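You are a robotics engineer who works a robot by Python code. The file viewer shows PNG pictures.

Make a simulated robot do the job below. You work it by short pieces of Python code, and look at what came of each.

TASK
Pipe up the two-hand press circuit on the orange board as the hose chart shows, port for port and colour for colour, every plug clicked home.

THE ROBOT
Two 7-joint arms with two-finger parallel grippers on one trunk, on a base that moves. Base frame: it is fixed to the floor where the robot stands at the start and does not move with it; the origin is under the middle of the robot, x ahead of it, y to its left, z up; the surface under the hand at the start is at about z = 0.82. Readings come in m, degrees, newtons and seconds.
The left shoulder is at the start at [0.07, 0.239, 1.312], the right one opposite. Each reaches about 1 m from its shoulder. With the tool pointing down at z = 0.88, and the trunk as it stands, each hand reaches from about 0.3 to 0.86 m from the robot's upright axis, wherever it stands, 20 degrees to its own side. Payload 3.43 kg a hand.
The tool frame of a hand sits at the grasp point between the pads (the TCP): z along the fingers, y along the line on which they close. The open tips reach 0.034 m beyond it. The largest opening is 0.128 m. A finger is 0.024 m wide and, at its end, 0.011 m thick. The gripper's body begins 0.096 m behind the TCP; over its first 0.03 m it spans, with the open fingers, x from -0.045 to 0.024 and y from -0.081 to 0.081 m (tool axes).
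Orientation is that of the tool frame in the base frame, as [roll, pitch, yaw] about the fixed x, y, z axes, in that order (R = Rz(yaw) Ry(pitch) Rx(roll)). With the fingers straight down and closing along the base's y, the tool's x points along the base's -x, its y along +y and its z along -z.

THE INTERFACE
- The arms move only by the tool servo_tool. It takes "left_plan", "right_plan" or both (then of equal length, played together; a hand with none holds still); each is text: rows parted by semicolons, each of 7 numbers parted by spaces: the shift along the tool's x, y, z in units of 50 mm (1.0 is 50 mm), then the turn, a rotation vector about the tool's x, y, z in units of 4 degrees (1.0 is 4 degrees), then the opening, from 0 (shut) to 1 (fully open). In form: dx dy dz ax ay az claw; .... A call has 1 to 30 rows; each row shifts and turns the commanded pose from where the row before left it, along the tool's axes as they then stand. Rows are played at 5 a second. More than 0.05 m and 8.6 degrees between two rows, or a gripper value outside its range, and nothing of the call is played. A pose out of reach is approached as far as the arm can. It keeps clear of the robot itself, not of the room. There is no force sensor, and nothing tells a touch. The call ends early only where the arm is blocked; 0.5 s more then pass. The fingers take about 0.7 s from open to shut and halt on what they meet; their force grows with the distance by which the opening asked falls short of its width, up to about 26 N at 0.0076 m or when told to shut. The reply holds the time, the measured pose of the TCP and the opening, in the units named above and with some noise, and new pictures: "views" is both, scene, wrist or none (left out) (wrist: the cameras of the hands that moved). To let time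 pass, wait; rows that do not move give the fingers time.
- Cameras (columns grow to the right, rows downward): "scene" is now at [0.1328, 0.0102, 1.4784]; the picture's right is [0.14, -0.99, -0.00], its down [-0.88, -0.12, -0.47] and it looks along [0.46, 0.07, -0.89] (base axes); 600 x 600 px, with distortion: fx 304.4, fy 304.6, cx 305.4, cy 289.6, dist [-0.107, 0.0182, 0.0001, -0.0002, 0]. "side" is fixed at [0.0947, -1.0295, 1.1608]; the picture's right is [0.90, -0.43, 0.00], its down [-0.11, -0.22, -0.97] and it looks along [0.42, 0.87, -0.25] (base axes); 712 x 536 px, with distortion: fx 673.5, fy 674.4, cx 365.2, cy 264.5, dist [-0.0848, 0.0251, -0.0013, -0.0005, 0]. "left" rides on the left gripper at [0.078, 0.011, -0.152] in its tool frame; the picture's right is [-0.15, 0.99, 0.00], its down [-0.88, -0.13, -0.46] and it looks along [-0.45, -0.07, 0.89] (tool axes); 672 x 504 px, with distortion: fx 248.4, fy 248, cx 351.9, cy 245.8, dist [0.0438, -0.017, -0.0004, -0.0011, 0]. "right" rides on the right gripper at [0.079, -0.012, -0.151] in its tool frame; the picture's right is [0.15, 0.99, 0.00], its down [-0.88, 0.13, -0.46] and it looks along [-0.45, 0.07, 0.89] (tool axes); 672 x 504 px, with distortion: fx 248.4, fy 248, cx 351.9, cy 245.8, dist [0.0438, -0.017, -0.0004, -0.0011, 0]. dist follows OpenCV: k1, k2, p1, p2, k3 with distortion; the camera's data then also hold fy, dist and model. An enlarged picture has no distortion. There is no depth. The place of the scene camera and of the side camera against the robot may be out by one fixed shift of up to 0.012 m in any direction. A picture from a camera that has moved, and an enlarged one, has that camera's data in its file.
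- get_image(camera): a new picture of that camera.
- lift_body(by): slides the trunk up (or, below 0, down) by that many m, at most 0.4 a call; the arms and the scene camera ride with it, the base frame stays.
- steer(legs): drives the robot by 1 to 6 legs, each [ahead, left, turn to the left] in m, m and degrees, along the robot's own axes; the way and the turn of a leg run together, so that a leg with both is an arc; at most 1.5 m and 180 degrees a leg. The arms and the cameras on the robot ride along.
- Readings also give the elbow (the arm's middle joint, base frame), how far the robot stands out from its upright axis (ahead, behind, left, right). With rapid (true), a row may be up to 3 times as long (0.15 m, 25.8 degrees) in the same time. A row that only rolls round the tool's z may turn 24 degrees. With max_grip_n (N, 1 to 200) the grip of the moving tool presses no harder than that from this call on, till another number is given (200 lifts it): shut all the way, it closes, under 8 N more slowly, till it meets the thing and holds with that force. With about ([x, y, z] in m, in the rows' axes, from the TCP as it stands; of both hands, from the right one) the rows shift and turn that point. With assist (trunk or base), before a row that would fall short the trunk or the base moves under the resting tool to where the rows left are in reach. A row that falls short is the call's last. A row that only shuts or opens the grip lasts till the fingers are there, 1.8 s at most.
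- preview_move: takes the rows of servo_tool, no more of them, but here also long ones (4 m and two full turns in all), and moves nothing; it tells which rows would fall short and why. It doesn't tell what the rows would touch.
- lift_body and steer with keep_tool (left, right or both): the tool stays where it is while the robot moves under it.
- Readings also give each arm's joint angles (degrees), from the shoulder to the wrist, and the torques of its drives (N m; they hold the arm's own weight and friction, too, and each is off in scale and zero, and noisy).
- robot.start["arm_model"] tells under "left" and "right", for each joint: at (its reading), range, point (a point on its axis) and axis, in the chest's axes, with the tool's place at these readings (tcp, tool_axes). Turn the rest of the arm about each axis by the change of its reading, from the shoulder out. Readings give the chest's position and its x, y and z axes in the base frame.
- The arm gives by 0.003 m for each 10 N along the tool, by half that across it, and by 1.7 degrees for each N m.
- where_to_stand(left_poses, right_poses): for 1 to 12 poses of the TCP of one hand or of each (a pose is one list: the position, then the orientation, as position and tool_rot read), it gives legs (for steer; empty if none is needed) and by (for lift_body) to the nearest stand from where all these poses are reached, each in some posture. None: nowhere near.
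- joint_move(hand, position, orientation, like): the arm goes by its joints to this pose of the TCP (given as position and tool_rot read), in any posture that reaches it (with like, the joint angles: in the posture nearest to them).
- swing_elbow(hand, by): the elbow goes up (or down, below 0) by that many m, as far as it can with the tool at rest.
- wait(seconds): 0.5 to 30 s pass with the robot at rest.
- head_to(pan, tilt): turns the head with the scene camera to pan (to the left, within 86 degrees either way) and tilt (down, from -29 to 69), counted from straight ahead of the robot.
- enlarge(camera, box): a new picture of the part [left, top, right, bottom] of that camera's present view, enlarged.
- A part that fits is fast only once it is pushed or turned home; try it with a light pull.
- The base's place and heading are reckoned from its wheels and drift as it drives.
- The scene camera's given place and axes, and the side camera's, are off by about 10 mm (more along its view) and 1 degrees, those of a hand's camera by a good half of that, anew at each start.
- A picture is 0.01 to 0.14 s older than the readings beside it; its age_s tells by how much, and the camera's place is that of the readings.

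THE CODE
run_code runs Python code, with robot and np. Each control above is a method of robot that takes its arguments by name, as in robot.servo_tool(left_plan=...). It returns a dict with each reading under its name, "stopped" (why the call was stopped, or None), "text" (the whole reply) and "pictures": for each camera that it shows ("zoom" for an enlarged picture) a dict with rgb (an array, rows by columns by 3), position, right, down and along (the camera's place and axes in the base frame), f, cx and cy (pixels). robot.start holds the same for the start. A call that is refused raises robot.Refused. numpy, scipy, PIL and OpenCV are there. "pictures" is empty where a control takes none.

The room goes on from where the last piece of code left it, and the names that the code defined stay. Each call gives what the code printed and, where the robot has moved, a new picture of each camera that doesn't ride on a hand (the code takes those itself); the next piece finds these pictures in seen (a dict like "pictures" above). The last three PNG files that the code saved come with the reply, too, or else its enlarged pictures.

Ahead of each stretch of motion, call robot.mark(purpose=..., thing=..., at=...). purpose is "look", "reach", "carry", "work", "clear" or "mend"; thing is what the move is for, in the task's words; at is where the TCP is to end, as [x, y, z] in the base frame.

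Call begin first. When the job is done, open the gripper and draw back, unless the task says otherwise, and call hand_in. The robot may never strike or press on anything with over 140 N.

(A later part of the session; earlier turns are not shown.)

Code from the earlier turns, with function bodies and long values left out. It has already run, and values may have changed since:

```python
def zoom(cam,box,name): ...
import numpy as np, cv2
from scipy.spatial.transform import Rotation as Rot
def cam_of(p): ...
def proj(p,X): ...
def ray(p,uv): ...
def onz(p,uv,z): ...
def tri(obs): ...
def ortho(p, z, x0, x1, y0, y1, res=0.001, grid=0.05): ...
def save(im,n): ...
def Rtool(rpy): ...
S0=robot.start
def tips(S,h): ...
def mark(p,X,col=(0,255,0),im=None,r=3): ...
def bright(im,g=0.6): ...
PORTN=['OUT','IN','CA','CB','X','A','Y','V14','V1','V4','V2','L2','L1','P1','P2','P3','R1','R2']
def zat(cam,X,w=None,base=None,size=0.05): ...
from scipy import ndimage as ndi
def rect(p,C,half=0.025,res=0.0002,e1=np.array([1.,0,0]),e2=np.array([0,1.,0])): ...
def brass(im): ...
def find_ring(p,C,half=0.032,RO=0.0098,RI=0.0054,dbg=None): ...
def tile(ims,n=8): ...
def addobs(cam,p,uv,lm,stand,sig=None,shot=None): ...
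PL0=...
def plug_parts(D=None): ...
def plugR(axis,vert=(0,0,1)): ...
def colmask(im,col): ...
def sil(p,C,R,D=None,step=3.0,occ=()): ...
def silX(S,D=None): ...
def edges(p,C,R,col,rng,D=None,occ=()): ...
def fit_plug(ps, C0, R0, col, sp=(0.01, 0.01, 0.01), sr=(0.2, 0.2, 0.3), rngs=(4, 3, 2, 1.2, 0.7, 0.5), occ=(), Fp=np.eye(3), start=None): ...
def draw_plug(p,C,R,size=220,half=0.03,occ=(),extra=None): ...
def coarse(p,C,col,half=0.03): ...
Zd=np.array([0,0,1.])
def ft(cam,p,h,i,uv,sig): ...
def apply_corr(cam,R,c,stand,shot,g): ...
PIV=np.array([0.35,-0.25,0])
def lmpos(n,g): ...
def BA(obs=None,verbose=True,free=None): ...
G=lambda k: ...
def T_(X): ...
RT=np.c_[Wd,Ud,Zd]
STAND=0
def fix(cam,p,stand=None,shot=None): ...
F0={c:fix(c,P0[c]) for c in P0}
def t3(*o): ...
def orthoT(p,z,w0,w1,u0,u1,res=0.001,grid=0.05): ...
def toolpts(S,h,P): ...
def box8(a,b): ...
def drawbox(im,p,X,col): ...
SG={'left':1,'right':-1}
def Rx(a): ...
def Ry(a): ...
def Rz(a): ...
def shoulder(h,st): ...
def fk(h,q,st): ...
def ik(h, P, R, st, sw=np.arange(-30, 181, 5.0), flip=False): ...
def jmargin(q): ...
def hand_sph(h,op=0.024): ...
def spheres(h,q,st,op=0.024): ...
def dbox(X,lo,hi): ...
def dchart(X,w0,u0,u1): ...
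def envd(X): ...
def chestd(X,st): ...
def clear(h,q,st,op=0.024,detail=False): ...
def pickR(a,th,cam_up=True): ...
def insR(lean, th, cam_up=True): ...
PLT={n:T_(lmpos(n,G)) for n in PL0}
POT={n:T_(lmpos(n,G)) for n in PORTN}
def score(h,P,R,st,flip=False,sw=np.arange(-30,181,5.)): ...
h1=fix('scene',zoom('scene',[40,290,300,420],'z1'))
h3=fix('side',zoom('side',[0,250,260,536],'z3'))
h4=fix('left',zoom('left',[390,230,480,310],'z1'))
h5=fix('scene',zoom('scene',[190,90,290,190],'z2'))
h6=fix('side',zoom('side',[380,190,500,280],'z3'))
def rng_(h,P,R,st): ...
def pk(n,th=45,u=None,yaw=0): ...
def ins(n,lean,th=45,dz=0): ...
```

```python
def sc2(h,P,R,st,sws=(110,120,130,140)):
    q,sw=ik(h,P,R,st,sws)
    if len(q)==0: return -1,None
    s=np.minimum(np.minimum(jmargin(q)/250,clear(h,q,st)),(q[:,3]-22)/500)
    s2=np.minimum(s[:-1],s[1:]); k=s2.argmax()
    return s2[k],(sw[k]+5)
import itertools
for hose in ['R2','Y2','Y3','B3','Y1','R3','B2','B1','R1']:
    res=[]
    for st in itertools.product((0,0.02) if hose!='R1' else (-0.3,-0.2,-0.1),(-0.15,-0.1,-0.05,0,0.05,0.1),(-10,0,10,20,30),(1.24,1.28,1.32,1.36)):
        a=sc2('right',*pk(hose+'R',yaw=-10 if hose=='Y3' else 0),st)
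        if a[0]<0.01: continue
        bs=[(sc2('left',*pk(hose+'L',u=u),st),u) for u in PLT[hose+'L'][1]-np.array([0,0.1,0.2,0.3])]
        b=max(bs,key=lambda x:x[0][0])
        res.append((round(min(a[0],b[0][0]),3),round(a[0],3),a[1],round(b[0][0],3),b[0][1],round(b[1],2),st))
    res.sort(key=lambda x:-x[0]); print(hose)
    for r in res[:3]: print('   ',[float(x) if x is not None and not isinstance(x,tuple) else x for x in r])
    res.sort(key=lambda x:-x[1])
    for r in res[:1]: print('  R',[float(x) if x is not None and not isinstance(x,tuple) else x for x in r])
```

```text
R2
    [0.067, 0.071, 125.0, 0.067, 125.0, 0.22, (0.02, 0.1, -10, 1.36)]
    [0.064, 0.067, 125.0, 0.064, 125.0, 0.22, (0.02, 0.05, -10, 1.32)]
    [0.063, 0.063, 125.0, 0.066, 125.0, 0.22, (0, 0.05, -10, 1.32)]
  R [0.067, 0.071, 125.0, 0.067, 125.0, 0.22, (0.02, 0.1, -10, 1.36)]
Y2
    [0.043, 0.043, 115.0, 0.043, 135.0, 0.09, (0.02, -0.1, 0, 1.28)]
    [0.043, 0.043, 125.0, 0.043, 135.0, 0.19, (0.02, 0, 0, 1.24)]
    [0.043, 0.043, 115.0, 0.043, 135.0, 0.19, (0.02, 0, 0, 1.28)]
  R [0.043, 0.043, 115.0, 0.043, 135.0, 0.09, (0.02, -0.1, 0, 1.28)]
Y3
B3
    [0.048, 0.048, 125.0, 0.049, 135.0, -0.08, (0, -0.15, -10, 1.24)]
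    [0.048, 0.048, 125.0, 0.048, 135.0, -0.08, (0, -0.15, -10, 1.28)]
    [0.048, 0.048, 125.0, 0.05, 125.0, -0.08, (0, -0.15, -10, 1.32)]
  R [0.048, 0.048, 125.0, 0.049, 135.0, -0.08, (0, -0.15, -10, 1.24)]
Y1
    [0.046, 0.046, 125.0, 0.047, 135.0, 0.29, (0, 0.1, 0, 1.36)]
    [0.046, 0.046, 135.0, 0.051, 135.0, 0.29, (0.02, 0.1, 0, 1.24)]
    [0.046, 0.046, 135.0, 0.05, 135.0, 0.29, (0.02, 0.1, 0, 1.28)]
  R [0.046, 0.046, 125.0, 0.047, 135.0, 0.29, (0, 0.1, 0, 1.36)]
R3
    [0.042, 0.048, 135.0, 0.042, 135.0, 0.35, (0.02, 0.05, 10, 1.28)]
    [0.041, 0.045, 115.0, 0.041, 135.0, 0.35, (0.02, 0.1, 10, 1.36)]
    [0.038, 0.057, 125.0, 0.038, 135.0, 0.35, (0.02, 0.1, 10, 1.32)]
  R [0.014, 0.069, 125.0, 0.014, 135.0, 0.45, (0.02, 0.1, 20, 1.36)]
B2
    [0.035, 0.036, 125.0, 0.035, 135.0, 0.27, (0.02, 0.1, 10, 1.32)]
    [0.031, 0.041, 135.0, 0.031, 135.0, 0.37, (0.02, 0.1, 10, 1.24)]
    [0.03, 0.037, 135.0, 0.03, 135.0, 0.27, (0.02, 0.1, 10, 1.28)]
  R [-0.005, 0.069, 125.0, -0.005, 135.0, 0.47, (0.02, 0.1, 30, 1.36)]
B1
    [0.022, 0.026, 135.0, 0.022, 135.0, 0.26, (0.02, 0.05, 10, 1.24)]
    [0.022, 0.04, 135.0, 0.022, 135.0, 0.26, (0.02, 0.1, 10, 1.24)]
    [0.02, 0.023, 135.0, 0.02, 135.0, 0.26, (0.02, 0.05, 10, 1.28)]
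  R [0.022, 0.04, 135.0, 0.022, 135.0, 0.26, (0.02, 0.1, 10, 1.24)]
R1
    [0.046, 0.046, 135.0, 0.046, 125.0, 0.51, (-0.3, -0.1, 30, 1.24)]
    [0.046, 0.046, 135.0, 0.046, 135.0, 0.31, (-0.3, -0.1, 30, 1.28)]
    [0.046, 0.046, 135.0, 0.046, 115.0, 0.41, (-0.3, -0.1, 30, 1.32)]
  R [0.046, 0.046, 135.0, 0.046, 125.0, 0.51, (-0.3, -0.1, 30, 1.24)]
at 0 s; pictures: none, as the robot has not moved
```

```python
for st in[(-0.2,-0.18,0,1.32),(-0.27,-0.18,0,1.32),(-0.2,-0.1,0,1.38),(-0.25,-0.1,0,1.32)]:
    print('\n',st)
    for lean in(180,150):
        print(' Lins',lean,' '.join(n+':'+rng_('left',*ins(n,lean),st) for n in 'OUT IN CB A X L2 Y P2 L1 P3'.split()))
    for lean in(180,210):
        print(' Rins',lean,' '.join(n+':'+rng_('right',*ins(n,lean),st) for n in 'CA V4 V2 V14 X L2 R2 V1 P1 R1'.split()))
st=(-0.22,-0.15,0,1.32)
for h,n,l in[('left','OUT',185),('right','CA',200),('left','L1',160),('right','R2',200)]:
    q,sw=ik(h,*ins(n,l),st,[30,60,90,120]); print(h,n); print(np.c_[sw,q,clear(h,q,st)*1000].round(0))
```

```text
(-0.2, -0.18, 0, 1.32)
 Lins 180 OUT:-20-135 IN:-10-140 CB:35-145 A:-10-140 X:-10-135 L2:10-140 Y:-5-150 P2:25-165 L1:15-145 P3:25-165
 Lins 150 OUT:no IN:-20-135 CB:15-155 A:-20-130 X:-25-125 L2:-20-125 Y:-15-135 P2:15-150 L1:0-130 P3:15-155
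 Rins 180 CA:0-150 V4:-10-140 V2:-15-135 V14:-5-150 X:25-155 L2:30-150 R2:5-130 V1:-5-145 P1:25-165 R1:10-135
 Rins 210 CA:-10-140 V4:-25-125 V2:-30-125 V14:-15-135 X:10-160 L2:15-165 R2:-30-120 V1:-15-130 P1:10-150 R1:-25-125

 (-0.27, -0.18, 0, 1.32)
 Lins 180 OUT:-20-135 IN:-10-140 CB:40-140 A:-10-140 X:-15-135 L2:-10-140 Y:-5-145 P2:10-160 L1:-5-145 P3:15-165
 Lins 150 OUT:no IN:-20-135 CB:15-150 A:-20-135 X:-25-130 L2:-20-125 Y:-15-135 P2:-5-145 L1:-15-130 P3:0-155
 Rins 180 CA:0-145 V4:-15-140 V2:-20-135 V14:-5-145 X:25-155 L2:25-155 R2:-15-130 V1:-10-140 P1:5-160 R1:-10-135
 Rins 210 CA:-10-140 V4:-25-130 V2:-30-125 V14:-15-135 X:10-155 L2:10-160 R2:-30-120 V1:-20-135 P1:-5-145 R1:-25-125

 (-0.2, -0.1, 0, 1.38)
 Lins 180 OUT:-10-140 IN:0-145 CB:no A:0-150 X:-5-145 L2:20-150 Y:5-155 P2:30-160 L1:25-155 P3:30-150
 Lins 150 OUT:no IN:-10-140 CB:30-150 A:-10-140 X:-15-135 L2:10-135 Y:-5-145 P2:25-155 L1:15-140 P3:20-160
 Rins 180 CA:-10-140 V4:-20-130 V2:-25-125 V14:-10-140 X:10-160 L2:30-165 R2:-5-120 V1:-15-135 P1:20-150 R1:0-125
 Rins 210 CA:-20-135 V4:-30-120 V2:-30-120 V14:-25-130 X:0-150 L2:20-150 R2:-30-110 V1:-30-125 P1:5-135 R1:-30-115

 (-0.25, -0.1, 0, 1.32)
 Lins 180 OUT:-10-140 IN:0-145 CB:no A:0-150 X:-5-145 L2:0-150 Y:5-155 P2:20-160 L1:5-155 P3:30-150
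 Lins 150 OUT:no IN:-10-140 CB:35-145 A:-10-140 X:-15-135 L2:-10-135 Y:-5-145 P2:5-160 L1:-10-140 P3:10-165
 Rins 180 CA:-10-140 V4:-20-130 V2:-25-125 V14:-10-140 X:10-160 L2:15-165 R2:-25-120 V1:-15-135 P1:0-150 R1:-20-125
 Rins 210 CA:-20-135 V4:-30-120 V2:-30-120 V14:-25-130 X:0-150 L2:0-150 R2:-30-110 V1:-30-125 P1:-15-135 R1:-30-115
left OUT
[[  30.   22.   12.  -30.  104.   -5.  -81.   36.   29.]
 [  60.   37.   27.  -57.  104.    6.  -80.   62.   29.]
 [  90.   60.   33.  -90.  104.   16.  -75.   88.   29.]
 [ 120.   83.   27. -123.  104.   23.  -66.  114.   29.]]
right CA
[[  30.   24.    9.  -32.  101.    9.  -73.   16.   63.]
 [  60.   39.   23.  -58.  101.   16.  -67.   42.   35.]
 [  90.   61.   29.  -90.  101.   20.  -59.   69.   63.]
 [ 120.   83.   23. -122.  101.   19.  -50.   99.   63.]]
left L1
[[  30.   -2.   13.  -32.  134.   -2.  -82.   16.   95.]
 [  60.   16.   30.  -56.  134.   -1.  -83.   46.   95.]
 [  90.   44.   37.  -90.  134.    0.  -83.   76.   95.]
 [ 120.   71.   30. -124.  134.    2.  -82.  105.   95.]]
right R2
[[  30.  -10.   29.  -11.  136.   21.  -72.   11.   64.]
 [  60.    3.   52.  -37.  136.   13.  -63.   42.   64.]
 [  90.   44.   63.  -90.  136.    0.  -59.   75.   64.]
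 [ 120.   84.   52. -143.  136.  -12.  -62.  109.   64.]]
at 0 s; pictures: none, as the robot has not moved
```

```python
from scipy.spatial.transform import Slerp
S=S0; LOG=[]
def upd(r):
    global S
    S={**S,**{k:v for k,v in r.items() if k not in('pictures','text')}}; LOG.append({k:v for k,v in S.items() if k not in('pictures','arm_model')})
    if r.get('stopped'): print('STOPPED:',r['stopped'])
    return r
def standT():
    s=G(('stand',STAND))[:3] if STAND else np.zeros(3); Rs=Rot.from_rotvec([0,0,s[2]]).as_matrix()
    return RT.T@Rs, RT.T@(PIV-Rs@PIV+[s[0],s[1],0])     # X_T = A X_B + b
def B2T(X): A,b=standT(); return np.array(X)@A.T+b
def T2B(X): A,b=standT(); return (np.array(X)-b)@A
def pose(h,S_=None):
    S_=S_ or S; A,b=standT(); return A@np.array(S_[h+'_position'])+b, A@Rtool(S_[h+'_tool_rot'])
def rpyB(R): return Rot.from_matrix(standT()[0].T@R).as_euler('xyz',degrees=True).tolist()
def stand():
    x,y,hd=S['robot x, y, heading']; p=B2T([x,y,0]); A,b=standT()
    return (p[0],p[1],hd+np.degrees(np.arctan2(A[1,0],A[0,0])),S['chest position'][2])
def qof(h): return np.array(S[h+'_joint angles'])
def swivel(h,q,st=None):
    st=st or stand(); F=fk(h,q,st); a=F['W'][0]-F['S']; a/=np.linalg.norm(a); out=Rz(st[2])@np.array([0,SG[h],0.]); out-=a*(out@a); out/=np.linalg.norm(out); dn=np.cross(out,a)*SG[h]
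    e=F['E'][0]-F['S']; return np.degrees(np.arctan2(e@out,e@dn))
def armarm(qL,qR,st):
    A,ra=spheres('left',qL,st); B,rb=spheres('right',qR,st)
    return (np.linalg.norm(A[:,:,None]-B[:,None],axis=-1)-ra[:,None]-rb).min((1,2))
def status():
    st=stand(); print('t',S['clock'],'stand',np.round(st,3))
    for h in SG:
        P,R=pose(h); c=clear(h,qof(h)[None],st,0.03,True)
        print(h,'E',(P+R[:,2]*0.034).round(4),'z',R[:,2].round(3),'x',R[:,0].round(3),'op',S[h+'_opening'],'q',qof(h).round(0),'sw',round(swivel(h,qof(h))),'clr',round(c[0],3),c[1],round(c[3],3))
def mk(purpose,thing,P): robot.mark(purpose=purpose,thing=thing,at=[round(float(v),4) for v in T2B(P)])
status()
stA=(0,-0.08,0,1.355)
print('R',sc2('right',*pk('R2R'),stA),rng_('right',*pk('R2R'),stA),'L',sc2('left',*pk('R2L'),stA),rng_('left',*pk('R2L'),stA))
for s in np.linspace(0,1,6):
    st=(0,-0.08*s,15.6*(1-s),1.355); print([np.round(clear(h,qof(h)[None],st,0.128,True)[0],3) for h in SG],clear('left',qof('left')[None],st,0.128,True)[1])
P,R=pk('R2R'); P=P+[0,0,0.08]
q1=ik('right',P,R,stA,[120])[0][0]; print(q1)
qs=qof('right')+np.linspace(0,1,11)[:,None]*(q1-qof('right')); F=fk('right',qs,stA)
print(np.c_[F['P'],F['R'][:,:,2],F['E'],clear('right',qs,stA),armarm(np.tile(qof('left'),(11,1)),qs,stA)].round(2))
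```

```text
t 0.0 stand [ 0.001 -0.001 15.65   1.312]
left E [0.63   0.411  1.0373] z [-0.003 -0.001 -1.   ] x [-0.963 -0.268  0.003] op 0.1283 q [  68.   24.  -46.   77.   59. -116.   38.] sw 51 clr 0.0 lwall 0.316
right E [ 0.5112 -0.1089  1.0994] z [-0.002  0.001 -1.   ] x [-0.963 -0.268  0.002] op 0.1281 q [  70.   47.  -54.  130.  -86.  115. -100.] sw 66 clr 0.179 chart 0.221
R (np.float64(0.04188762367821796), np.float64(115.0)) 15-145 L (np.float64(0.053605627363414704), np.float64(125.0)) 105-140
[np.float64(-0.0), np.float64(0.145)] lwall
[np.float64(0.034), np.float64(0.182)] lwall
[np.float64(0.026), np.float64(0.221)] chart
[np.float64(0.049), np.float64(0.255)] chart
[np.float64(0.054), np.float64(0.255)] chart
[np.float64(0.043), np.float64(0.254)] wall
[  78.0977   -4.0878 -116.7119   57.4947   74.7284 -103.0496  -23.8406]
[[ 0.46 -0.32  1.18  0.   -0.   -1.    0.37 -0.61  1.27  0.22  0.39]
 [ 0.43 -0.2   1.18 -0.3   0.37 -0.88  0.4  -0.58  1.26  0.23  0.33]
 [ 0.42 -0.09  1.22 -0.5   0.66 -0.56  0.42 -0.55  1.26  0.19  0.26]
 [ 0.46 -0.    1.27 -0.45  0.87 -0.2   0.44 -0.52  1.25  0.17  0.17]
 [ 0.54  0.06  1.28 -0.17  0.98  0.03  0.45 -0.48  1.25  0.18  0.06]
 [ 0.65  0.09  1.24  0.21  0.98  0.02  0.47 -0.45  1.25  0.13  0.01]
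 [ 0.74  0.09  1.15  0.54  0.81 -0.22  0.48 -0.41  1.25  0.04  0.01]
 [ 0.78  0.04  1.04  0.68  0.49 -0.54  0.48 -0.37  1.25  0.    0.07]
 [ 0.77 -0.04  0.95  0.6   0.06 -0.8   0.49 -0.33  1.25  0.01  0.1 ]
 [ 0.72 -0.12  0.91  0.34 -0.38 -0.86  0.49 -0.3   1.25  0.06  0.11]
 [ 0.65 -0.17  0.93 -0.   -0.71 -0.71  0.48 -0.26  1.25  0.1   0.09]]
at 0 s; pictures: none, as the robot has not moved
```

```python
from scipy.optimize import minimize
def jpath(h,qa,qb,st,n=13):
    qs=qa+np.linspace(0,1,n)[:,None]*(qb-qa); F=fk(h,qs,st); P=F['P']; d=P[-1]-P[0]; t=np.clip((P-P[0])@d/(d@d+1e-9),0,1)
    dev=np.linalg.norm(P-P[0]-t[:,None]*d,axis=1).max(); sink=min(P[0,2],P[-1,2])-P[:,2].min()
    return qs,F,dev,sink,np.linalg.norm(np.diff(P,axis=0),axis=1).sum()
Pl,Rl=PLT['R2L']+[-0.02,0.03,0.2],pickR((0,1,0),5); Pl=Pl-Rl[:,2]*0.034
qL1=ik('left',Pl,Rl,stA,[120])[0][0]; print('left wait',qL1)
qs,F,dev,sink,L=jpath('left',qof('left'),qL1,stA); print(dev,sink,L); print(np.c_[F['P'],F['E'],clear('left',qs,stA,0.128)].round(3))
P,R=pk('R2R',th=45); P=P+[-0.0,0,0.09]
q1=ik('right',P,R,stA,[115])[0][0]; q0=qof('right')
def cost(x):
    qm=np.r_[x[:5],0,x[5]]; c=0
    for a,b in((q0,qm),(qm,q1)):
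        qs,F,dev,sink,L=jpath('right',a,b,stA,9)
        c+=L+0.002*np.linalg.norm(b-a)+30*max(0,dev-0.12)+30*max(0,sink-0.02)+20*max(0,0.06-clear('right',qs,stA,0.128).min())+20*max(0,0.08-armarm(np.tile(qof('left'),(9,1)),qs,stA).min())+0.1*max(0,8-jmargin(qm[None])[0])
    return c
best=min((minimize(cost,x0,method='Nelder-Mead',options=dict(maxfev=700,initial_simplex=np.vstack([x0,x0+15*np.eye(6)]))) for x0 in([80,40,-120,110,0,-60.],[70,30,-90,90,0,-60.])),key=lambda o:o.fun)
qm=np.r_[best.x[:5],0,best.x[5]]; print(best.fun,qm,q1)
for a,b in((q0,qm),(qm,q1)):
    qs,F,dev,sink,L=jpath('right',a,b,stA,7); print(dev,sink,L); print(np.c_[F['P'],F['R'][:,:,2],F['E'],clear('right',qs,stA,0.128)].round(2))
```

```text
left wait [ 109.5054   40.5978 -130.8741   96.4709   99.4787  -65.1463  -41.1689]
0.02951608346377307 0.0 0.2042598674385166
[[0.712 0.147 1.119 0.449 0.314 1.223 0.043]
 [0.717 0.135 1.127 0.452 0.321 1.245 0.049]
 [0.719 0.126 1.131 0.455 0.329 1.266 0.045]
 [0.718 0.121 1.132 0.455 0.337 1.287 0.044]
 [0.715 0.119 1.129 0.455 0.345 1.307 0.042]
 [0.71  0.122 1.124 0.452 0.353 1.327 0.04 ]
 [0.703 0.129 1.117 0.449 0.362 1.347 0.041]
 [0.694 0.14  1.108 0.444 0.371 1.366 0.046]
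 [0.684 0.155 1.098 0.437 0.38  1.384 0.053]
 [0.672 0.174 1.088 0.43  0.39  1.402 0.064]
 [0.658 0.195 1.078 0.42  0.4   1.419 0.077]
 [0.642 0.218 1.069 0.41  0.41  1.435 0.092]
 [0.625 0.243 1.06  0.399 0.42  1.45  0.083]]
2.190086006265971 [  86.228    39.2636 -112.9188  135.9999    2.6657    0.      -95.3785] [  77.2171   -2.8215 -112.2688   58.8311   71.1276 -106.1927  -24.2464]
0.11671315699591078 0.0 0.4696334078254481
[[ 0.46 -0.32  1.18  0.   -0.   -1.    0.37 -0.61  1.27  0.22]
 [ 0.39 -0.24  1.16 -0.28  0.24 -0.93  0.38 -0.61  1.28  0.19]
 [ 0.32 -0.17  1.18 -0.55  0.42 -0.72  0.39 -0.6   1.28  0.16]
 [ 0.27 -0.12  1.21 -0.68  0.59 -0.44  0.4  -0.59  1.29  0.08]
 [ 0.27 -0.07  1.24 -0.63  0.75 -0.2   0.41 -0.58  1.3   0.06]
 [ 0.31 -0.03  1.22 -0.43  0.9  -0.12  0.41 -0.57  1.31  0.08]
 [ 0.35 -0.02  1.16 -0.17  0.95 -0.26  0.42 -0.57  1.32  0.09]]
0.1183395048889553 0.020888717497835052 0.5622932785765385
[[ 0.35 -0.02  1.16 -0.17  0.95 -0.26  0.42 -0.57  1.32  0.09]
 [ 0.49 -0.    1.08  0.18  0.87 -0.46  0.45 -0.52  1.31  0.04]
 [ 0.61 -0.02  1.01  0.45  0.61 -0.65  0.47 -0.48  1.3   0.13]
 [ 0.68 -0.07  0.96  0.56  0.25 -0.79  0.48 -0.43  1.28  0.1 ]
 [ 0.71 -0.12  0.92  0.5  -0.15 -0.85  0.49 -0.37  1.27  0.04]
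 [ 0.69 -0.16  0.92  0.3  -0.49 -0.82  0.49 -0.32  1.26  0.04]
 [ 0.65 -0.17  0.94  0.   -0.71 -0.71  0.48 -0.27  1.25  0.09]]
at 0 s; pictures: none, as the robot has not moved
```

```python
P,R=pk('R2R',th=30); P=P+[-0.05,0,0.15]
q1=ik('right',P,R,stA,[120])[0][0]; PR1,RR1=P,R
def cost(x):
    qm=np.r_[x[:5],0,x[5]]; c=0
    for a,b in((q0,qm),(qm,q1)):
        qs,F,dev,sink,L=jpath('right',a,b,stA,9)
        c+=L+0.001*np.linalg.norm(b-a)+30*max(0,dev-0.13)+30*max(0,sink-0.025)+20*max(0,0.07-clear('right',qs,stA,0.128).min())+20*max(0,0.08-armarm(np.tile(qof('left'),(9,1)),qs,stA).min())+0.1*max(0,6-jmargin(qm[None])[0])
    return c
rs=[minimize(cost,x0,method='Nelder-Mead',options=dict(maxfev=900,initial_simplex=np.vstack([x0,x0+12*np.eye(6)]))) for x0 in(np.array([110,40,-140,120,0,-60.]),np.array([100,50,-140,110,-40,-90.]),np.array([90,30,-135,105,40,-30.]))]
print([round(o.fun,2) for o in rs]); best=min(rs,key=lambda o:o.fun)
qm=np.r_[best.x[:5],0,best.x[5]]; print(best.fun,qm,q1)
for a,b in((q0,qm),(qm,q1)):
    qs,F,dev,sink,L=jpath('right',a,b,stA,7); print(dev,sink,L); print(np.c_[F['P'],F['R'][:,:,2],F['E'],clear('right',qs,stA,0.128)].round(2))
```

```text
[np.float64(1.04), np.float64(1.07), np.float64(2.08)]
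1.0388032028121277 [  86.3379   68.6179 -117.1195  134.7895  -23.9542    0.      -95.8447] [  92.4427    8.122  -117.2172   87.2144   87.9089  -92.7153  -11.1355]
0.11799582180819204 0.0 0.3266625819377552
[[ 0.46 -0.32  1.18  0.   -0.   -1.    0.37 -0.61  1.27  0.22]
 [ 0.41 -0.27  1.15 -0.2   0.22 -0.96  0.36 -0.63  1.28  0.2 ]
 [ 0.37 -0.23  1.15 -0.36  0.45 -0.82  0.34 -0.65  1.3   0.19]
 [ 0.35 -0.19  1.16 -0.41  0.67 -0.62  0.32 -0.66  1.31  0.17]
 [ 0.36 -0.17  1.17 -0.28  0.86 -0.42  0.3  -0.68  1.32  0.16]
 [ 0.41 -0.17  1.16 -0.02  0.95 -0.32  0.28 -0.69  1.32  0.19]
 [ 0.46 -0.21  1.12  0.31  0.89 -0.34  0.25 -0.71  1.33  0.22]]
0.09466847996695635 0.023602147143745422 0.37455725686251184
[[ 0.46 -0.21  1.12  0.31  0.89 -0.34  0.25 -0.71  1.33  0.22]
 [ 0.56 -0.21  1.09  0.51  0.75 -0.43  0.32 -0.67  1.33  0.18]
 [ 0.63 -0.21  1.05  0.62  0.53 -0.58  0.37 -0.62  1.33  0.13]
 [ 0.68 -0.22  1.01  0.62  0.26 -0.74  0.42 -0.56  1.34  0.1 ]
 [ 0.68 -0.22  0.99  0.49 -0.02 -0.87  0.46 -0.5   1.34  0.07]
 [ 0.65 -0.21  0.98  0.27 -0.29 -0.92  0.49 -0.43  1.35  0.08]
 [ 0.6  -0.18  1.01  0.   -0.5  -0.87  0.5  -0.35  1.36  0.14]]
at 0 s; pictures: none, as the robot has not moved
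```

```python
mk('reach','red hose',PR1)
upd(robot.lift_body(by=0.043))
r=upd(robot.steer(legs=[[-0.015,-0.078,-15.65]]))
print(r['text']); status()
```

```text
clock: 3.4
left_position: [0.7257, -0.0516, 1.1141]
left_tool_rot: [-180.0, -0.1, 164.3]
left_opening: 0.1283
left_joint angles: [67.6, 24.2, -46.3, 77.0, 59.4, -115.6, 37.6]
left_joint torques: [33.15, 3.69, 7.46, 4.75, 0.58, 0.03, 0.3]
left_elbow: [0.5118, 0.1796, 1.2249]
right_position: [0.3547, -0.4335, 1.1751]
right_tool_rot: [180.0, -0.2, 164.3]
right_opening: 0.1281
right_joint angles: [70.5, 46.8, -53.5, 129.9, -86.5, 115.2, -100.5]
right_joint torques: [15.58, 2.47, 11.49, 0.39, 0.61, 0.07, 0.07]
right_elbow: [0.189, -0.69, 1.269]
trunk travel left (down, up): [-0.835, 0.105]
robot x, y, heading: [-0.0275, -0.0757, -15.8]
stands out: [0.776, 0.299, 0.482, 0.617]
chest position: [-0.0193, -0.0776, 1.3543]
chest axes: [[0.9628, -0.2701, -0.0046], [0.2701, 0.9628, -0.0001], [0.0044, -0.0011, 1.0]]
head pan, tilt: [8.1, 62.0]
t 3.4 stand [-0.006 -0.08  -0.25   1.354]
left E [0.7129 0.1448 1.0801] z [-0.002  0.    -1.   ] x [-1.     0.003  0.002] op 0.1283 q [  68.   24.  -46.   77.   59. -116.   38.] sw 51 clr 0.048 wall 0.316
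right E [ 0.4578 -0.3225  1.1411] z [-0.003  0.    -1.   ] x [-1.     0.003  0.003] op 0.1281 q [  70.   47.  -54.  130.  -86.  115. -100.] sw 66 clr 0.254 model 0.221
at 3 s; pictures: scene, side
```

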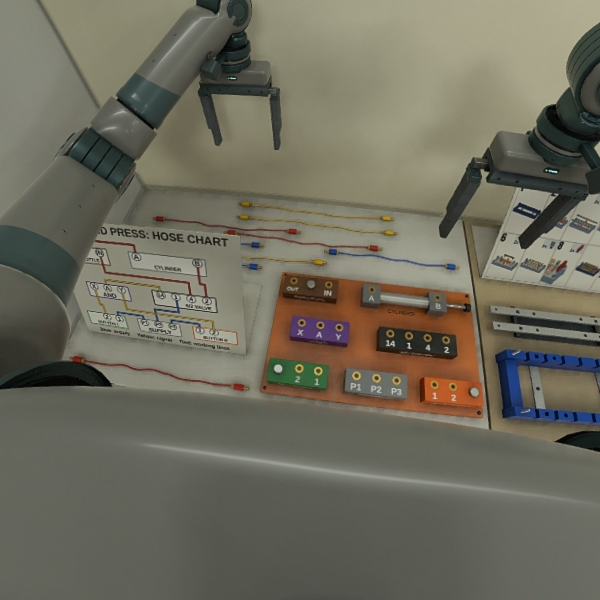

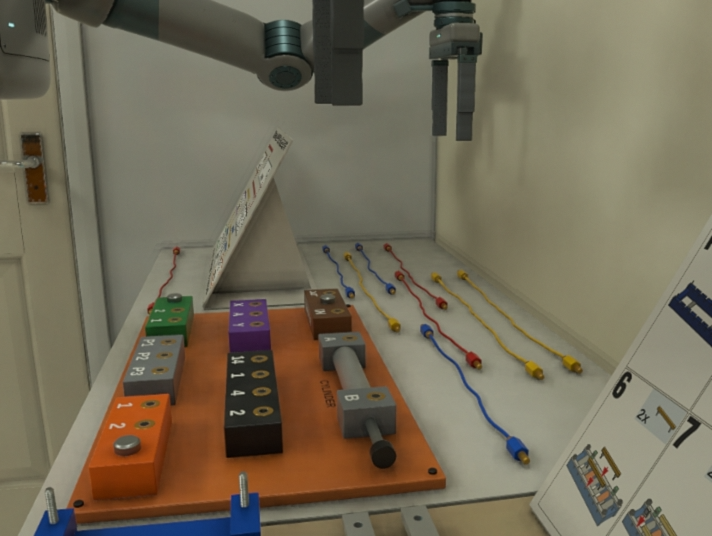

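```python
FILLED=set(); MOVED=set(); _seen=set()
def shotid(cam): return (cam,len(LOG))
def picT(cam,p,useshot=True):
    q=fix(cam,p,shot=shotid(cam) if useshot else None)
    for k in('position','right','down','along'): q[k]=RT.T@q[k]
    return q
def snap(cam): return robot.get_image(camera=cam)['pictures'][cam]
def zraw(cam,XT,base,size=0.06,wmin=None):
    b=picT(cam,base); uv=proj(b,XT).mean(0); H,W=b['rgb'].shape[:2]; X=np.mean(np.atleast_2d(XT),0)
    w=max(wmin or W/6,size*b['f']/((X-b['position'])@b['along'])*W/H); w=min(w,W); h=w*H/W
    l=min(max(uv[0]-w/2,0),W-w); t=min(max(uv[1]-h/2,0),H-h)
    return robot.enlarge(camera=cam,box=[int(l),int(t),int(l+w),int(t+h)])['pictures']['zoom']
def inview(p,X,m=12):
    uv=proj(p,X)[0]; H,W=p['rgb'].shape[:2]; return m<uv[0]<W-m and m<uv[1]<H-m
def refresh():
    for n in PORTN: POT[n]=T_(lmpos(n,G))
    for n in PL0:
        if n not in MOVED: PLT[n]=T_(lmpos(n,G))
def survey(cams,plugs=True,half=0.02,show=None,ba=True,verbose=False):
    dbg=[]
    for cam in cams:
        if shotid(cam) in _seen: continue
        _seen.add(shotid(cam)); base=snap(cam); b=picT(cam,base); got=[];D=[]
        for n in PORTN:
            if n in FILLED or not inview(b,POT[n]): continue
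            v=POT[n]-b['position']
            if -v[2]/np.linalg.norm(v)<0.25: continue
            z=zraw(cam,POT[n],base,0.05); f=find_ring(picT(cam,z),POT[n],half=half,RO=0.0092,RI=0.0053,dbg=dbg)
            if f and f['n']>=50 and abs(f['r']-0.0092)<0.0005 and f['rms']<0.0002 and f['score']>0.55:
                addobs(cam,z,f['uv'],n,STAND,sig=max(0.0005,0.00015/np.linalg.norm(v)),shot=shotid(cam)); got.append(n); D.append(f['X']-POT[n])
        for n in (PL0 if plugs else []):
            if n in MOVED or not inview(b,PLT[n],20): continue
            z=zraw(cam,PLT[n],base,0.06); p=picT(cam,z); C=coarse(p,PLT[n],n[0],0.022)
            if colmask(rect(p,C,0.005,0.001)[0],n[0]).mean()<0.8: continue
            R=plugR((0,1 if n[2]=='L' else -1,0)); f=fit_plug([p],C,R,n[0],sp=(0.01,0.01,0.0001),sr=(0.05,0.005,0.02),rngs=(3,1.5,0.7,0.5))
            tot=len(sil(p,f['C'],f['R'],step=max(2.0,0.7*f['E'][0][2])))
            if f['n']>0.8*tot and f['rms']<0.12 and np.linalg.norm(f['C']-PLT[n])<half:
                addobs(cam,z,proj(p,f['C'])[0],n,STAND,sig=max(0.0008,0.0002/np.linalg.norm(C-b['position'])),shot=shotid(cam)); got.append(n); D.append(f['C']-PLT[n]); dbg.append(draw_plug(p,f['C'],f['R'],160))
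        print(cam,len(got),' '.join(got),'| mean offset mm',(np.mean(D,0)*1000).round(1) if D else None,'sd',(np.std(D,0)*1000).round(1) if D else None)
    if show and dbg: save(tile(dbg,10),show)
    if ba: BA(verbose=verbose); refresh()
STAND=1
import time; t0=time.time()
survey(['scene','left','right'],verbose=True); print(time.time()-t0)
save(np.zeros((8,8,3),np.uint8),'blank')
```

```text
scene 32 OUT IN CA CB X A Y V14 V1 V4 V2 L2 L1 P1 P2 P3 R1 R2 R1L R1R B1R Y1R B2R B3L B3R R2R R3L R3R Y2L Y2R Y3L Y3R | mean offset mm [ 0.6  1.7 -0. ] sd [0.7 0.6 0. ]
left 15 IN CA Y1L Y1R B2L B2R B3L R2L R2R R3L R3R Y2L Y2R Y3L Y3R | mean offset mm [-0.   2.1 -0. ] sd [0.6 1.7 0. ]
right 27 OUT IN CA CB X A Y V14 V1 V4 V2 L2 L1 P1 P2 P3 R1 R2 R1R B1R B2R B3R R2L R2R Y2L Y2R Y3R | mean offset mm [ 1.4  1.4 -0. ] sd [0.5 0.4 0. ]
('cam', 'scene') [ -1.6   4.4 -12.2  -1.7  -5.3  -1.7] +- [1.3 1.1 1.  1.8 1.8 1.7]
zport [863.3] +- [0.8]
('cam', 'side') [ 4.5  7.8 18.2 -4.7  0.4 -2.7] +- [1.6 1.  2.  0.8 1.5 1.1]
('cam', 'right') [ -0.7   8.1   7.1 -14.6  -1.6   6.7] +- [0.5 0.5 0.7 1.7 1.5 1.6]
('cam', 'left') [-2.4  3.1 -6.5  0.8  3.3 -2. ] +- [0.6 0.6 0.8 2.5 1.6 1.6]
zplug [825.9] +- [0.9]
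('stand', 1) [-0.8 -1.1 -3.1] +- [0.7 0.6 1.1]
cost 47.107323424686726 n 172 median mm 0.07 worst [('side', 'tip_right_1', ('side', 0), np.float64(1.7)), ('side', 'tip_right_2', ('side', 0), np.float64(1.6)), ('left', 'tip_left_1', None, np.float64(1.5)), ('scene', 'tip_left_1', ('scene', 0), np.float64(1.5)), ('left', 'tip_left_0', None, np.float64(1.4)), ('side', 'tip_right_3', ('side', 0), np.float64(1.4))]
112.41658043861389
at 3 s; pictures: blank.png
```

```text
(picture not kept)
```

```python
def jm(h,q=None,P=None,R=None,like=None):
    if P is None: F=fk(h,q,stand()); P,R=F['P'][0],F['R'][0]; like=q
    return upd(robot.joint_move(hand=h,position=T2B(P).tolist(),orientation=rpyB(R),like=[float(x) for x in like]))
mk('reach','red hose, right plug',PR1)
qm_=qm.copy(); qm_[5]=-3
jm('right',qm_); status()
```

```text
t 7.3 stand [-0.006 -0.08  -0.43   1.352]
left E [0.7135 0.141  1.0803] z [-0.002  0.002 -1.   ] x [-1.     0.006  0.002] op 0.1283 q [  68.   24.  -46.   77.   60. -116.   38.] sw 51 clr 0.047 wall 0.316
right E [ 0.4738 -0.194   1.1063] z [ 0.367  0.864 -0.345] x [0.016 0.365 0.931] op 0.1281 q [  89.   69. -120.  136.  -30.   -4.  -90.] sw 101 clr 0.225 model 0.226
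at 7 s; pictures: scene, side
```

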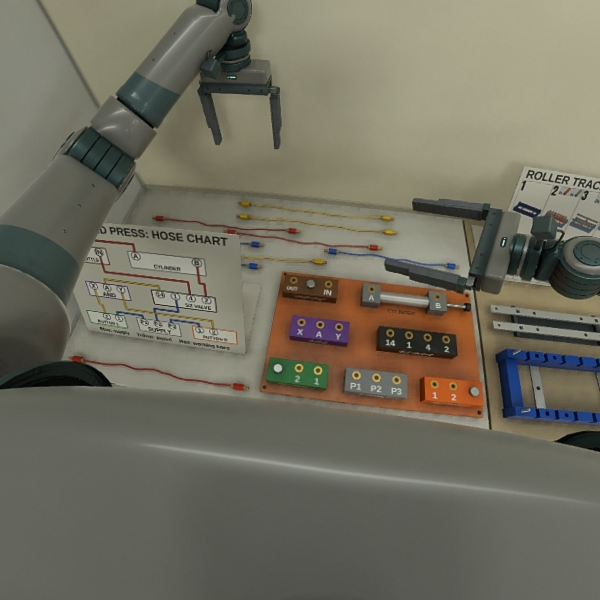

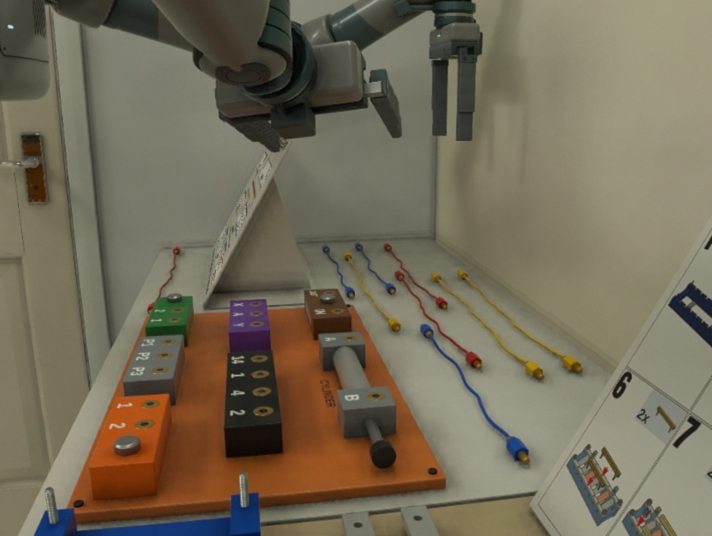

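```python
jm('right',P=PR1,R=RR1,like=q1)
Pl,Rl=PLT['R2L']+[-0.02,0.01,0.2],pickR((0,1,0),10); Pl=Pl-Rl[:,2]*0.034
qL1=ik('left',Pl,Rl,stand(),[120])[0][0]
qs,F,dev,sink,L=jpath('left',qof('left'),qL1,stand()); print(clear('left',qs,stand(),0.128).min(),armarm(qs,np.tile(qof('right'),(13,1)),stand()).min())
mk('reach','red hose, left plug',Pl)
jm('left',P=Pl,R=Rl,like=qL1); status()
```

```text
0.04847385004612616 0.058997588543059844
t 15.7 stand [-0.006 -0.08  -0.43   1.352]
left E [0.6239 0.2251 1.0259] z [ 0.002  0.17  -0.985] x [0.001 0.985 0.17 ] op 0.1283 q [ 107.   39. -125.   98.   94.  -72.  -34.] sw 117 clr 0.1 lwall 0.357
right E [ 0.5949 -0.1987  0.9772] z [-0.    -0.498 -0.867] x [ 0.006 -0.867  0.498] op 0.1281 q [  92.    8. -116.   88.   88.  -94.  -11.] sw 119 clr 0.161 wall 0.311
at 16 s; pictures: scene, side
```

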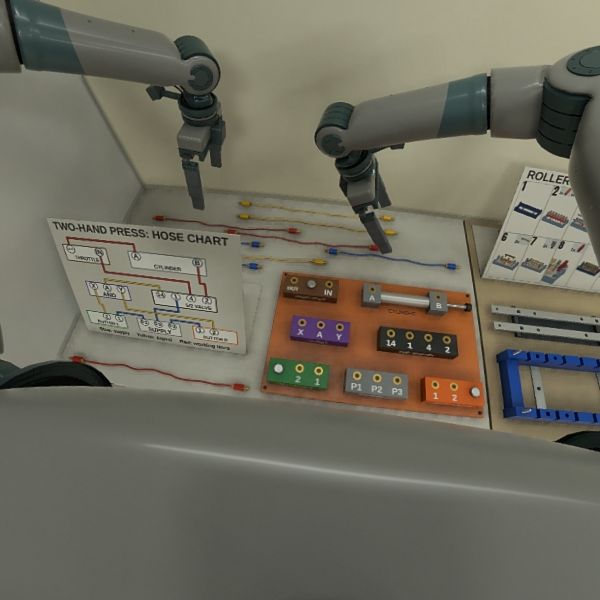

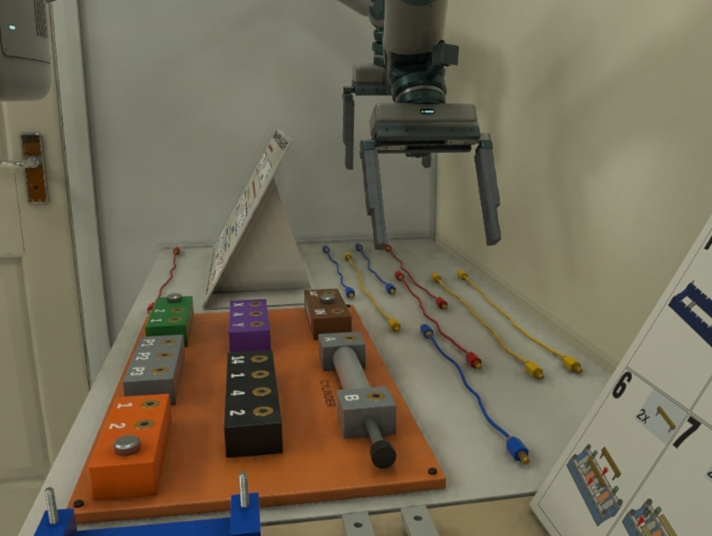

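```python
survey(['left','right'],verbose=True)
CMD={h:pose(h) for h in SG}; OPEN={h:1.0 for h in SG}
def E2P(E,R): return np.array(E)-R[:,2]*0.034
def Eof(h,cmd=True):
    P,R=CMD[h] if cmd else pose(h); return P+R[:,2]*0.034,R
def dense(way,round_=0.04,n=400):
    # way: list of (E,R); rounded corners
    Es=np.array([w[0] for w in way],float); Rs=Rot.from_matrix(np.array([w[1] for w in way]))
    d=np.maximum(np.maximum(np.linalg.norm(np.diff(Es,axis=0),axis=1),(Rs[:-1].inv()*Rs[1:]).magnitude()*0.3),1e-5)
    s=np.r_[0,np.cumsum(d)]; t=np.linspace(0,s[-1],n)
    E=np.stack([np.interp(t,s,Es[:,k]) for k in range(3)],1); Q=Slerp(s,Rs)(t).as_quat()
    for i in range(1,n):
        if Q[i]@Q[i-1]<0: Q[i]=-Q[i]
    X=np.c_[E,Q]
    if len(way)>2 and round_>0:
        sg=min(round_/2/(s[-1]/n),n/8); m=min(int(4*sg)+1,n-1)
        Xp=np.r_[2*X[0]-X[m:0:-1],X,2*X[-1]-X[-2:-m-2:-1]]; X=ndi.gaussian_filter1d(Xp,sg,axis=0)[m:m+n]
    return X[:,:3],Rot.from_quat(X[:,3:])
def plan(ways,v=0.16,w=35,round_=0.04,ramp=3,nmin=2):
    # ways: hand -> list of (E,R) after the present command; returns hand -> list of (P,R) per row
    D={h:dense([Eof(h)]+list(ws),round_) for h,ws in ways.items()}; c=0
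    for h,(E,R) in D.items():
        P=E-R.as_matrix()[:,:,2]*0.034
        c=np.maximum(c,np.maximum(np.linalg.norm(np.diff(P,axis=0),axis=1)/(v*0.2),np.degrees((R[:-1].inv()*R[1:]).magnitude())/(w*0.2)))
    s=np.r_[0,np.cumsum(c+1e-9)]; N=max(nmin,int(np.ceil(s[-1])))
    while True:
        k=np.arange(N)+0.5; vel=np.minimum(1,np.minimum(k,N-k)/ramp+0.08)
        if vel.sum()>=s[-1]: break
        N+=1
    si=np.cumsum(vel)/vel.sum()*s[-1]; ix=np.clip(np.interp(si,s,np.arange(len(s))),0,len(s)-1); out={}
    for h,(E,R) in D.items():
        Ei=np.stack([np.interp(ix,np.arange(len(s)),E[:,k]) for k in range(3)],1); Ri=Slerp(np.arange(len(s)),R)(ix).as_matrix()
        out[h]=[(E2P(e,r),r) for e,r in zip(Ei,Ri)]
    return out
def simq(h,poses,st=None,q=None,mode='near'):
    st=st or stand(); q=qof(h) if q is None else q; out=[]; sw0=swivel(h,q,st)
    for P,R in poses:
        Q,sw=ik(h,P,R,st,sw0+np.arange(-12,12.1,1.0))
        if len(Q)==0: out.append(np.full(7,np.nan)); continue
        c=(((Q-q+180)%360-180)**2).sum(1)+50*np.maximum(0,4-jmargin(Q))**2 if mode=='near' else (sw-sw0)**2+50*np.maximum(0,4-jmargin(Q))**2
        k=c.argmin(); q=Q[k]; sw0=sw[k]; out.append(q)
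    return np.array(out)
def check(pl,st=None,pr=True):
    st=st or stand(); N=len(next(iter(pl.values()))); res={}
    for mode in('near','keep'):
        Q={h:simq(h,pl[h],st,mode=mode) if h in pl else np.tile(qof(h),(N,1)) for h in SG}
        if any(np.isnan(Q[h]).any() for h in SG): print('OUT OF REACH',{h:np.where(np.isnan(Q[h][:,0]))[0] for h in SG}); return None
        aa=armarm(Q['left'],Q['right'],st); t=mode+' rows %d arm-arm %.3f@%d'%(N,aa.min(),aa.argmin())
        for h in pl:
            c=clear(h,Q[h],st,0.03); k=c.argmin(); d=clear(h,Q[h][k:k+1],st,0.03,True); jm_=jmargin(Q[h])
            t+=' | %s clr %.3f@%d %s s%d chest %.2f jm %.0f sw %.0f q %s'%(h,c[k],k,d[1],d[2],d[3],jm_.min(),swivel(h,Q[h][-1],st),Q[h][-1].round(0).astype(int).tolist())
        if pr: print(t)
        res[mode]=Q
    return res
def rowtext(h,poses,ops):
    P0_,R0_=CMD[h]; t=[]
    for (P,R),o in zip(poses,ops):
        d=R0_.T@(P-P0_)/0.05; a=np.degrees(Rot.from_matrix(R0_.T@R).as_rotvec())/4
        t.append(' '.join('%.5f'%x for x in(*d,*a))+' %.4f'%o); P0_,R0_=P,R
    return '; '.join(t)
def run(pl,op=None,**kw):
    # op: hand -> opening in m (reached over the first rows), or a list per row
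    N=len(next(iter(pl.values()))); ops={}
    for h in pl:
        o=(op or {}).get(h)
        ops[h]=[OPEN[h]]*N if o is None else ([min(1,x/0.128) if x is not None else OPEN[h] for x in o] if isinstance(o,list) else [min(1,o/0.128)]*N)
    nch=int(np.ceil(N/30)); cut=np.linspace(0,N,nch+1).round().astype(int)
    for a,b in zip(cut[:-1],cut[1:]):
        r=upd(robot.servo_tool(**{h+'_plan':rowtext(h,pl[h][a:b],ops[h][a:b]) for h in pl},views='none',**kw))
        for h in pl: CMD[h]=pl[h][b-1]; OPEN[h]=ops[h][b-1]
        if r.get('stopped'):
            print(r['text'])
            for h in pl: CMD[h]=pose(h)
            return False
    return True
def err(h):
    P,R=pose(h); Pc,Rc=CMD[h]; return ((P+R[:,2]*0.034-Pc-Rc[:,2]*0.034)*1000).round(2),np.degrees(Rot.from_matrix(R@Rc.T).as_rotvec()).round(2)
print(PLT['R2R'],PLT['R2L'],POT['OUT'])
```

```text
left 6 B1L B1R Y1L B2R R2L Y2L | mean offset mm [0.7 2.1 0. ] sd [0.4 0.3 0. ]
right 13 CB V14 V1 V4 V2 P1 P2 P3 R1 R2 B3R R2R Y3R | mean offset mm [ 1.8 -1.8 -0. ] sd [0.4 0.3 0. ]
('cam', 'scene') [ -2.8   4.3 -13.2  -1.5  -6.5  -2.3] +- [1.1 1.1 0.9 1.7 1.6 1.5]
zport [862.2] +- [0.7]
('cam', 'side') [ 4.5  8.6 14.8 -4.6  0.  -2.8] +- [1.5 0.9 1.6 0.8 1.3 1. ]
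('cam', 'right') [ -0.9   8.8   6.7 -15.4  -1.4   5.9] +- [0.4 0.4 0.6 1.3 1.2 1.4]
('cam', 'left') [-1.8  2.9 -6.2  2.9  3.4 -1.5] +- [0.5 0.6 0.8 2.  1.5 1.4]
zplug [824.7] +- [0.7]
('stand', 1) [-1.4 -1.2 -2.7] +- [0.5 0.5 1. ]
cost 66.69861079557758 n 191 median mm 0.09 worst [('side', 'tip_right_1', ('side', 0), np.float64(2.1)), ('side', 'tip_right_2', ('side', 0), np.float64(1.7)), ('side', 'tip_right_3', ('side', 0), np.float64(1.6)), ('side', 'tip_left_1', ('side', 0), np.float64(1.6)), ('left', 'tip_left_1', None, np.float64(1.2)), ('scene', 'tip_right_0', ('scene', 0), np.float64(1.1))]
[ 0.6463 -0.1995  0.8247] [0.6458 0.2158 0.8247] [0.4899 0.0057 0.8622]
at 16 s; pictures: 285_zoom.png, 286_zoom.png, 287_zoom.png
```

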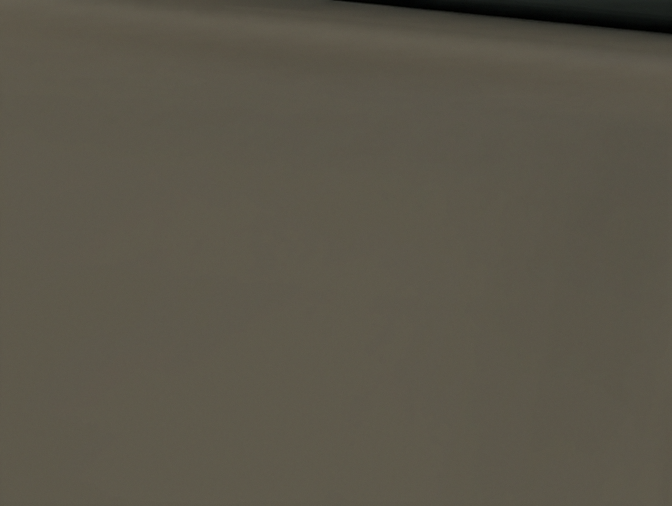

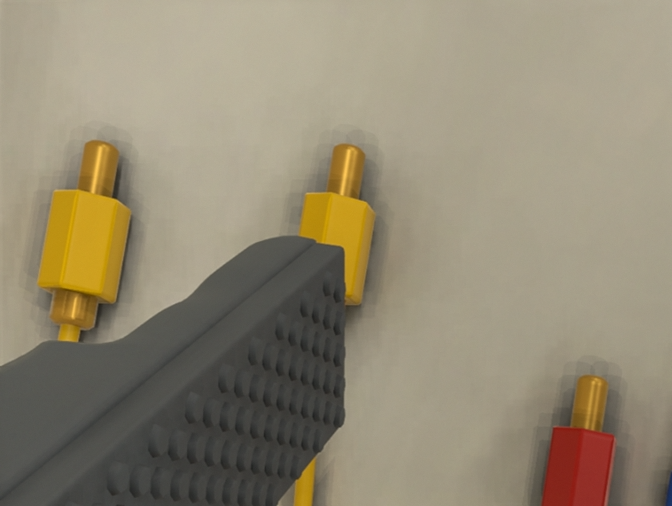

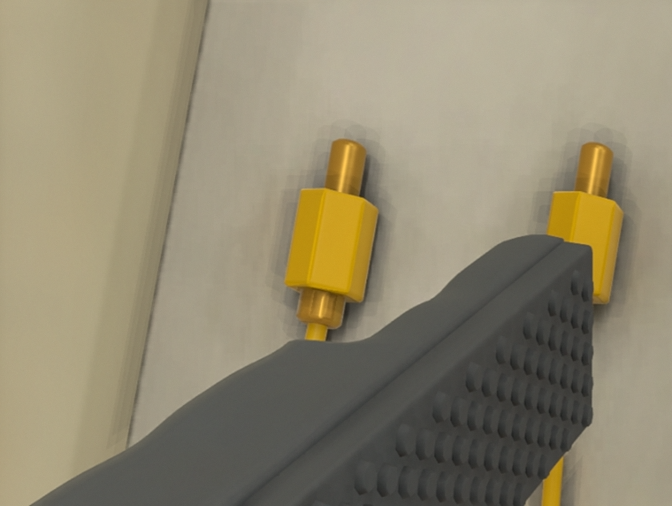

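```python
THG=45
def graspE(C,a,th=THG,ka=None,h=-0.0063):
    t=np.radians(th); e=a*np.cos(t)+Zd*np.sin(t); ka=0.0088-0.024*np.cos(t) if ka is None else ka
    return C+a*ka+Zd*h+0.012*e
a=np.array([0,-1.,0]); Rg=pickR(a,THG); Eg=graspE(PLT['R2R'],a)
pl=plan({'right':[(Eg+[0,0,0.028],Rg)]}); check(pl)
print(robot.preview_move(right_plan=rowtext('right',pl['right'],[0.2]*len(pl['right'])))['text'])
mk('reach','red hose, right plug',E2P(Eg,Rg))
run(pl,{'right':0.022}); status(); print(err('right'))
b=snap('right'); save(b['rgb'],'z1')
z=zraw('right',[PLT['R2R']],b,0.08); save(z['rgb'],'z2')
```

```text
near rows 7 arm-arm 0.134@3 | right clr 0.092@6 board s22 chest 0.27 jm 13 sw 132 q [76, -10, -128, 46, 81, -94, -28]
keep rows 7 arm-arm 0.134@3 | right clr 0.092@6 board s22 chest 0.26 jm 15 sw 119 q [72, -8, -116, 46, 69, -100, -29]
every row is in reach
t 17.5 stand [-0.007 -0.081 -0.407  1.353]
left E [0.6232 0.2251 1.026 ] z [ 0.002  0.17  -0.985] x [0.    0.985 0.17 ] op 0.1283 q [ 107.   39. -125.   98.   94.  -72.  -34.] sw 117 clr 0.1 lwall 0.357
right E [ 0.6458 -0.2016  0.8544] z [-0.003 -0.708 -0.706] x [-0.005 -0.706  0.708] op 0.0218 q [  76.   -8. -126.   50.   80.  -95.  -25.] sw 130 clr 0.09 board 0.269
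(array([-0.53, -1.78, -0.53]), array([-0.1 , -0.07, -0.34]))
at 18 s; pictures: scene, side, z1.png, z2.png
```

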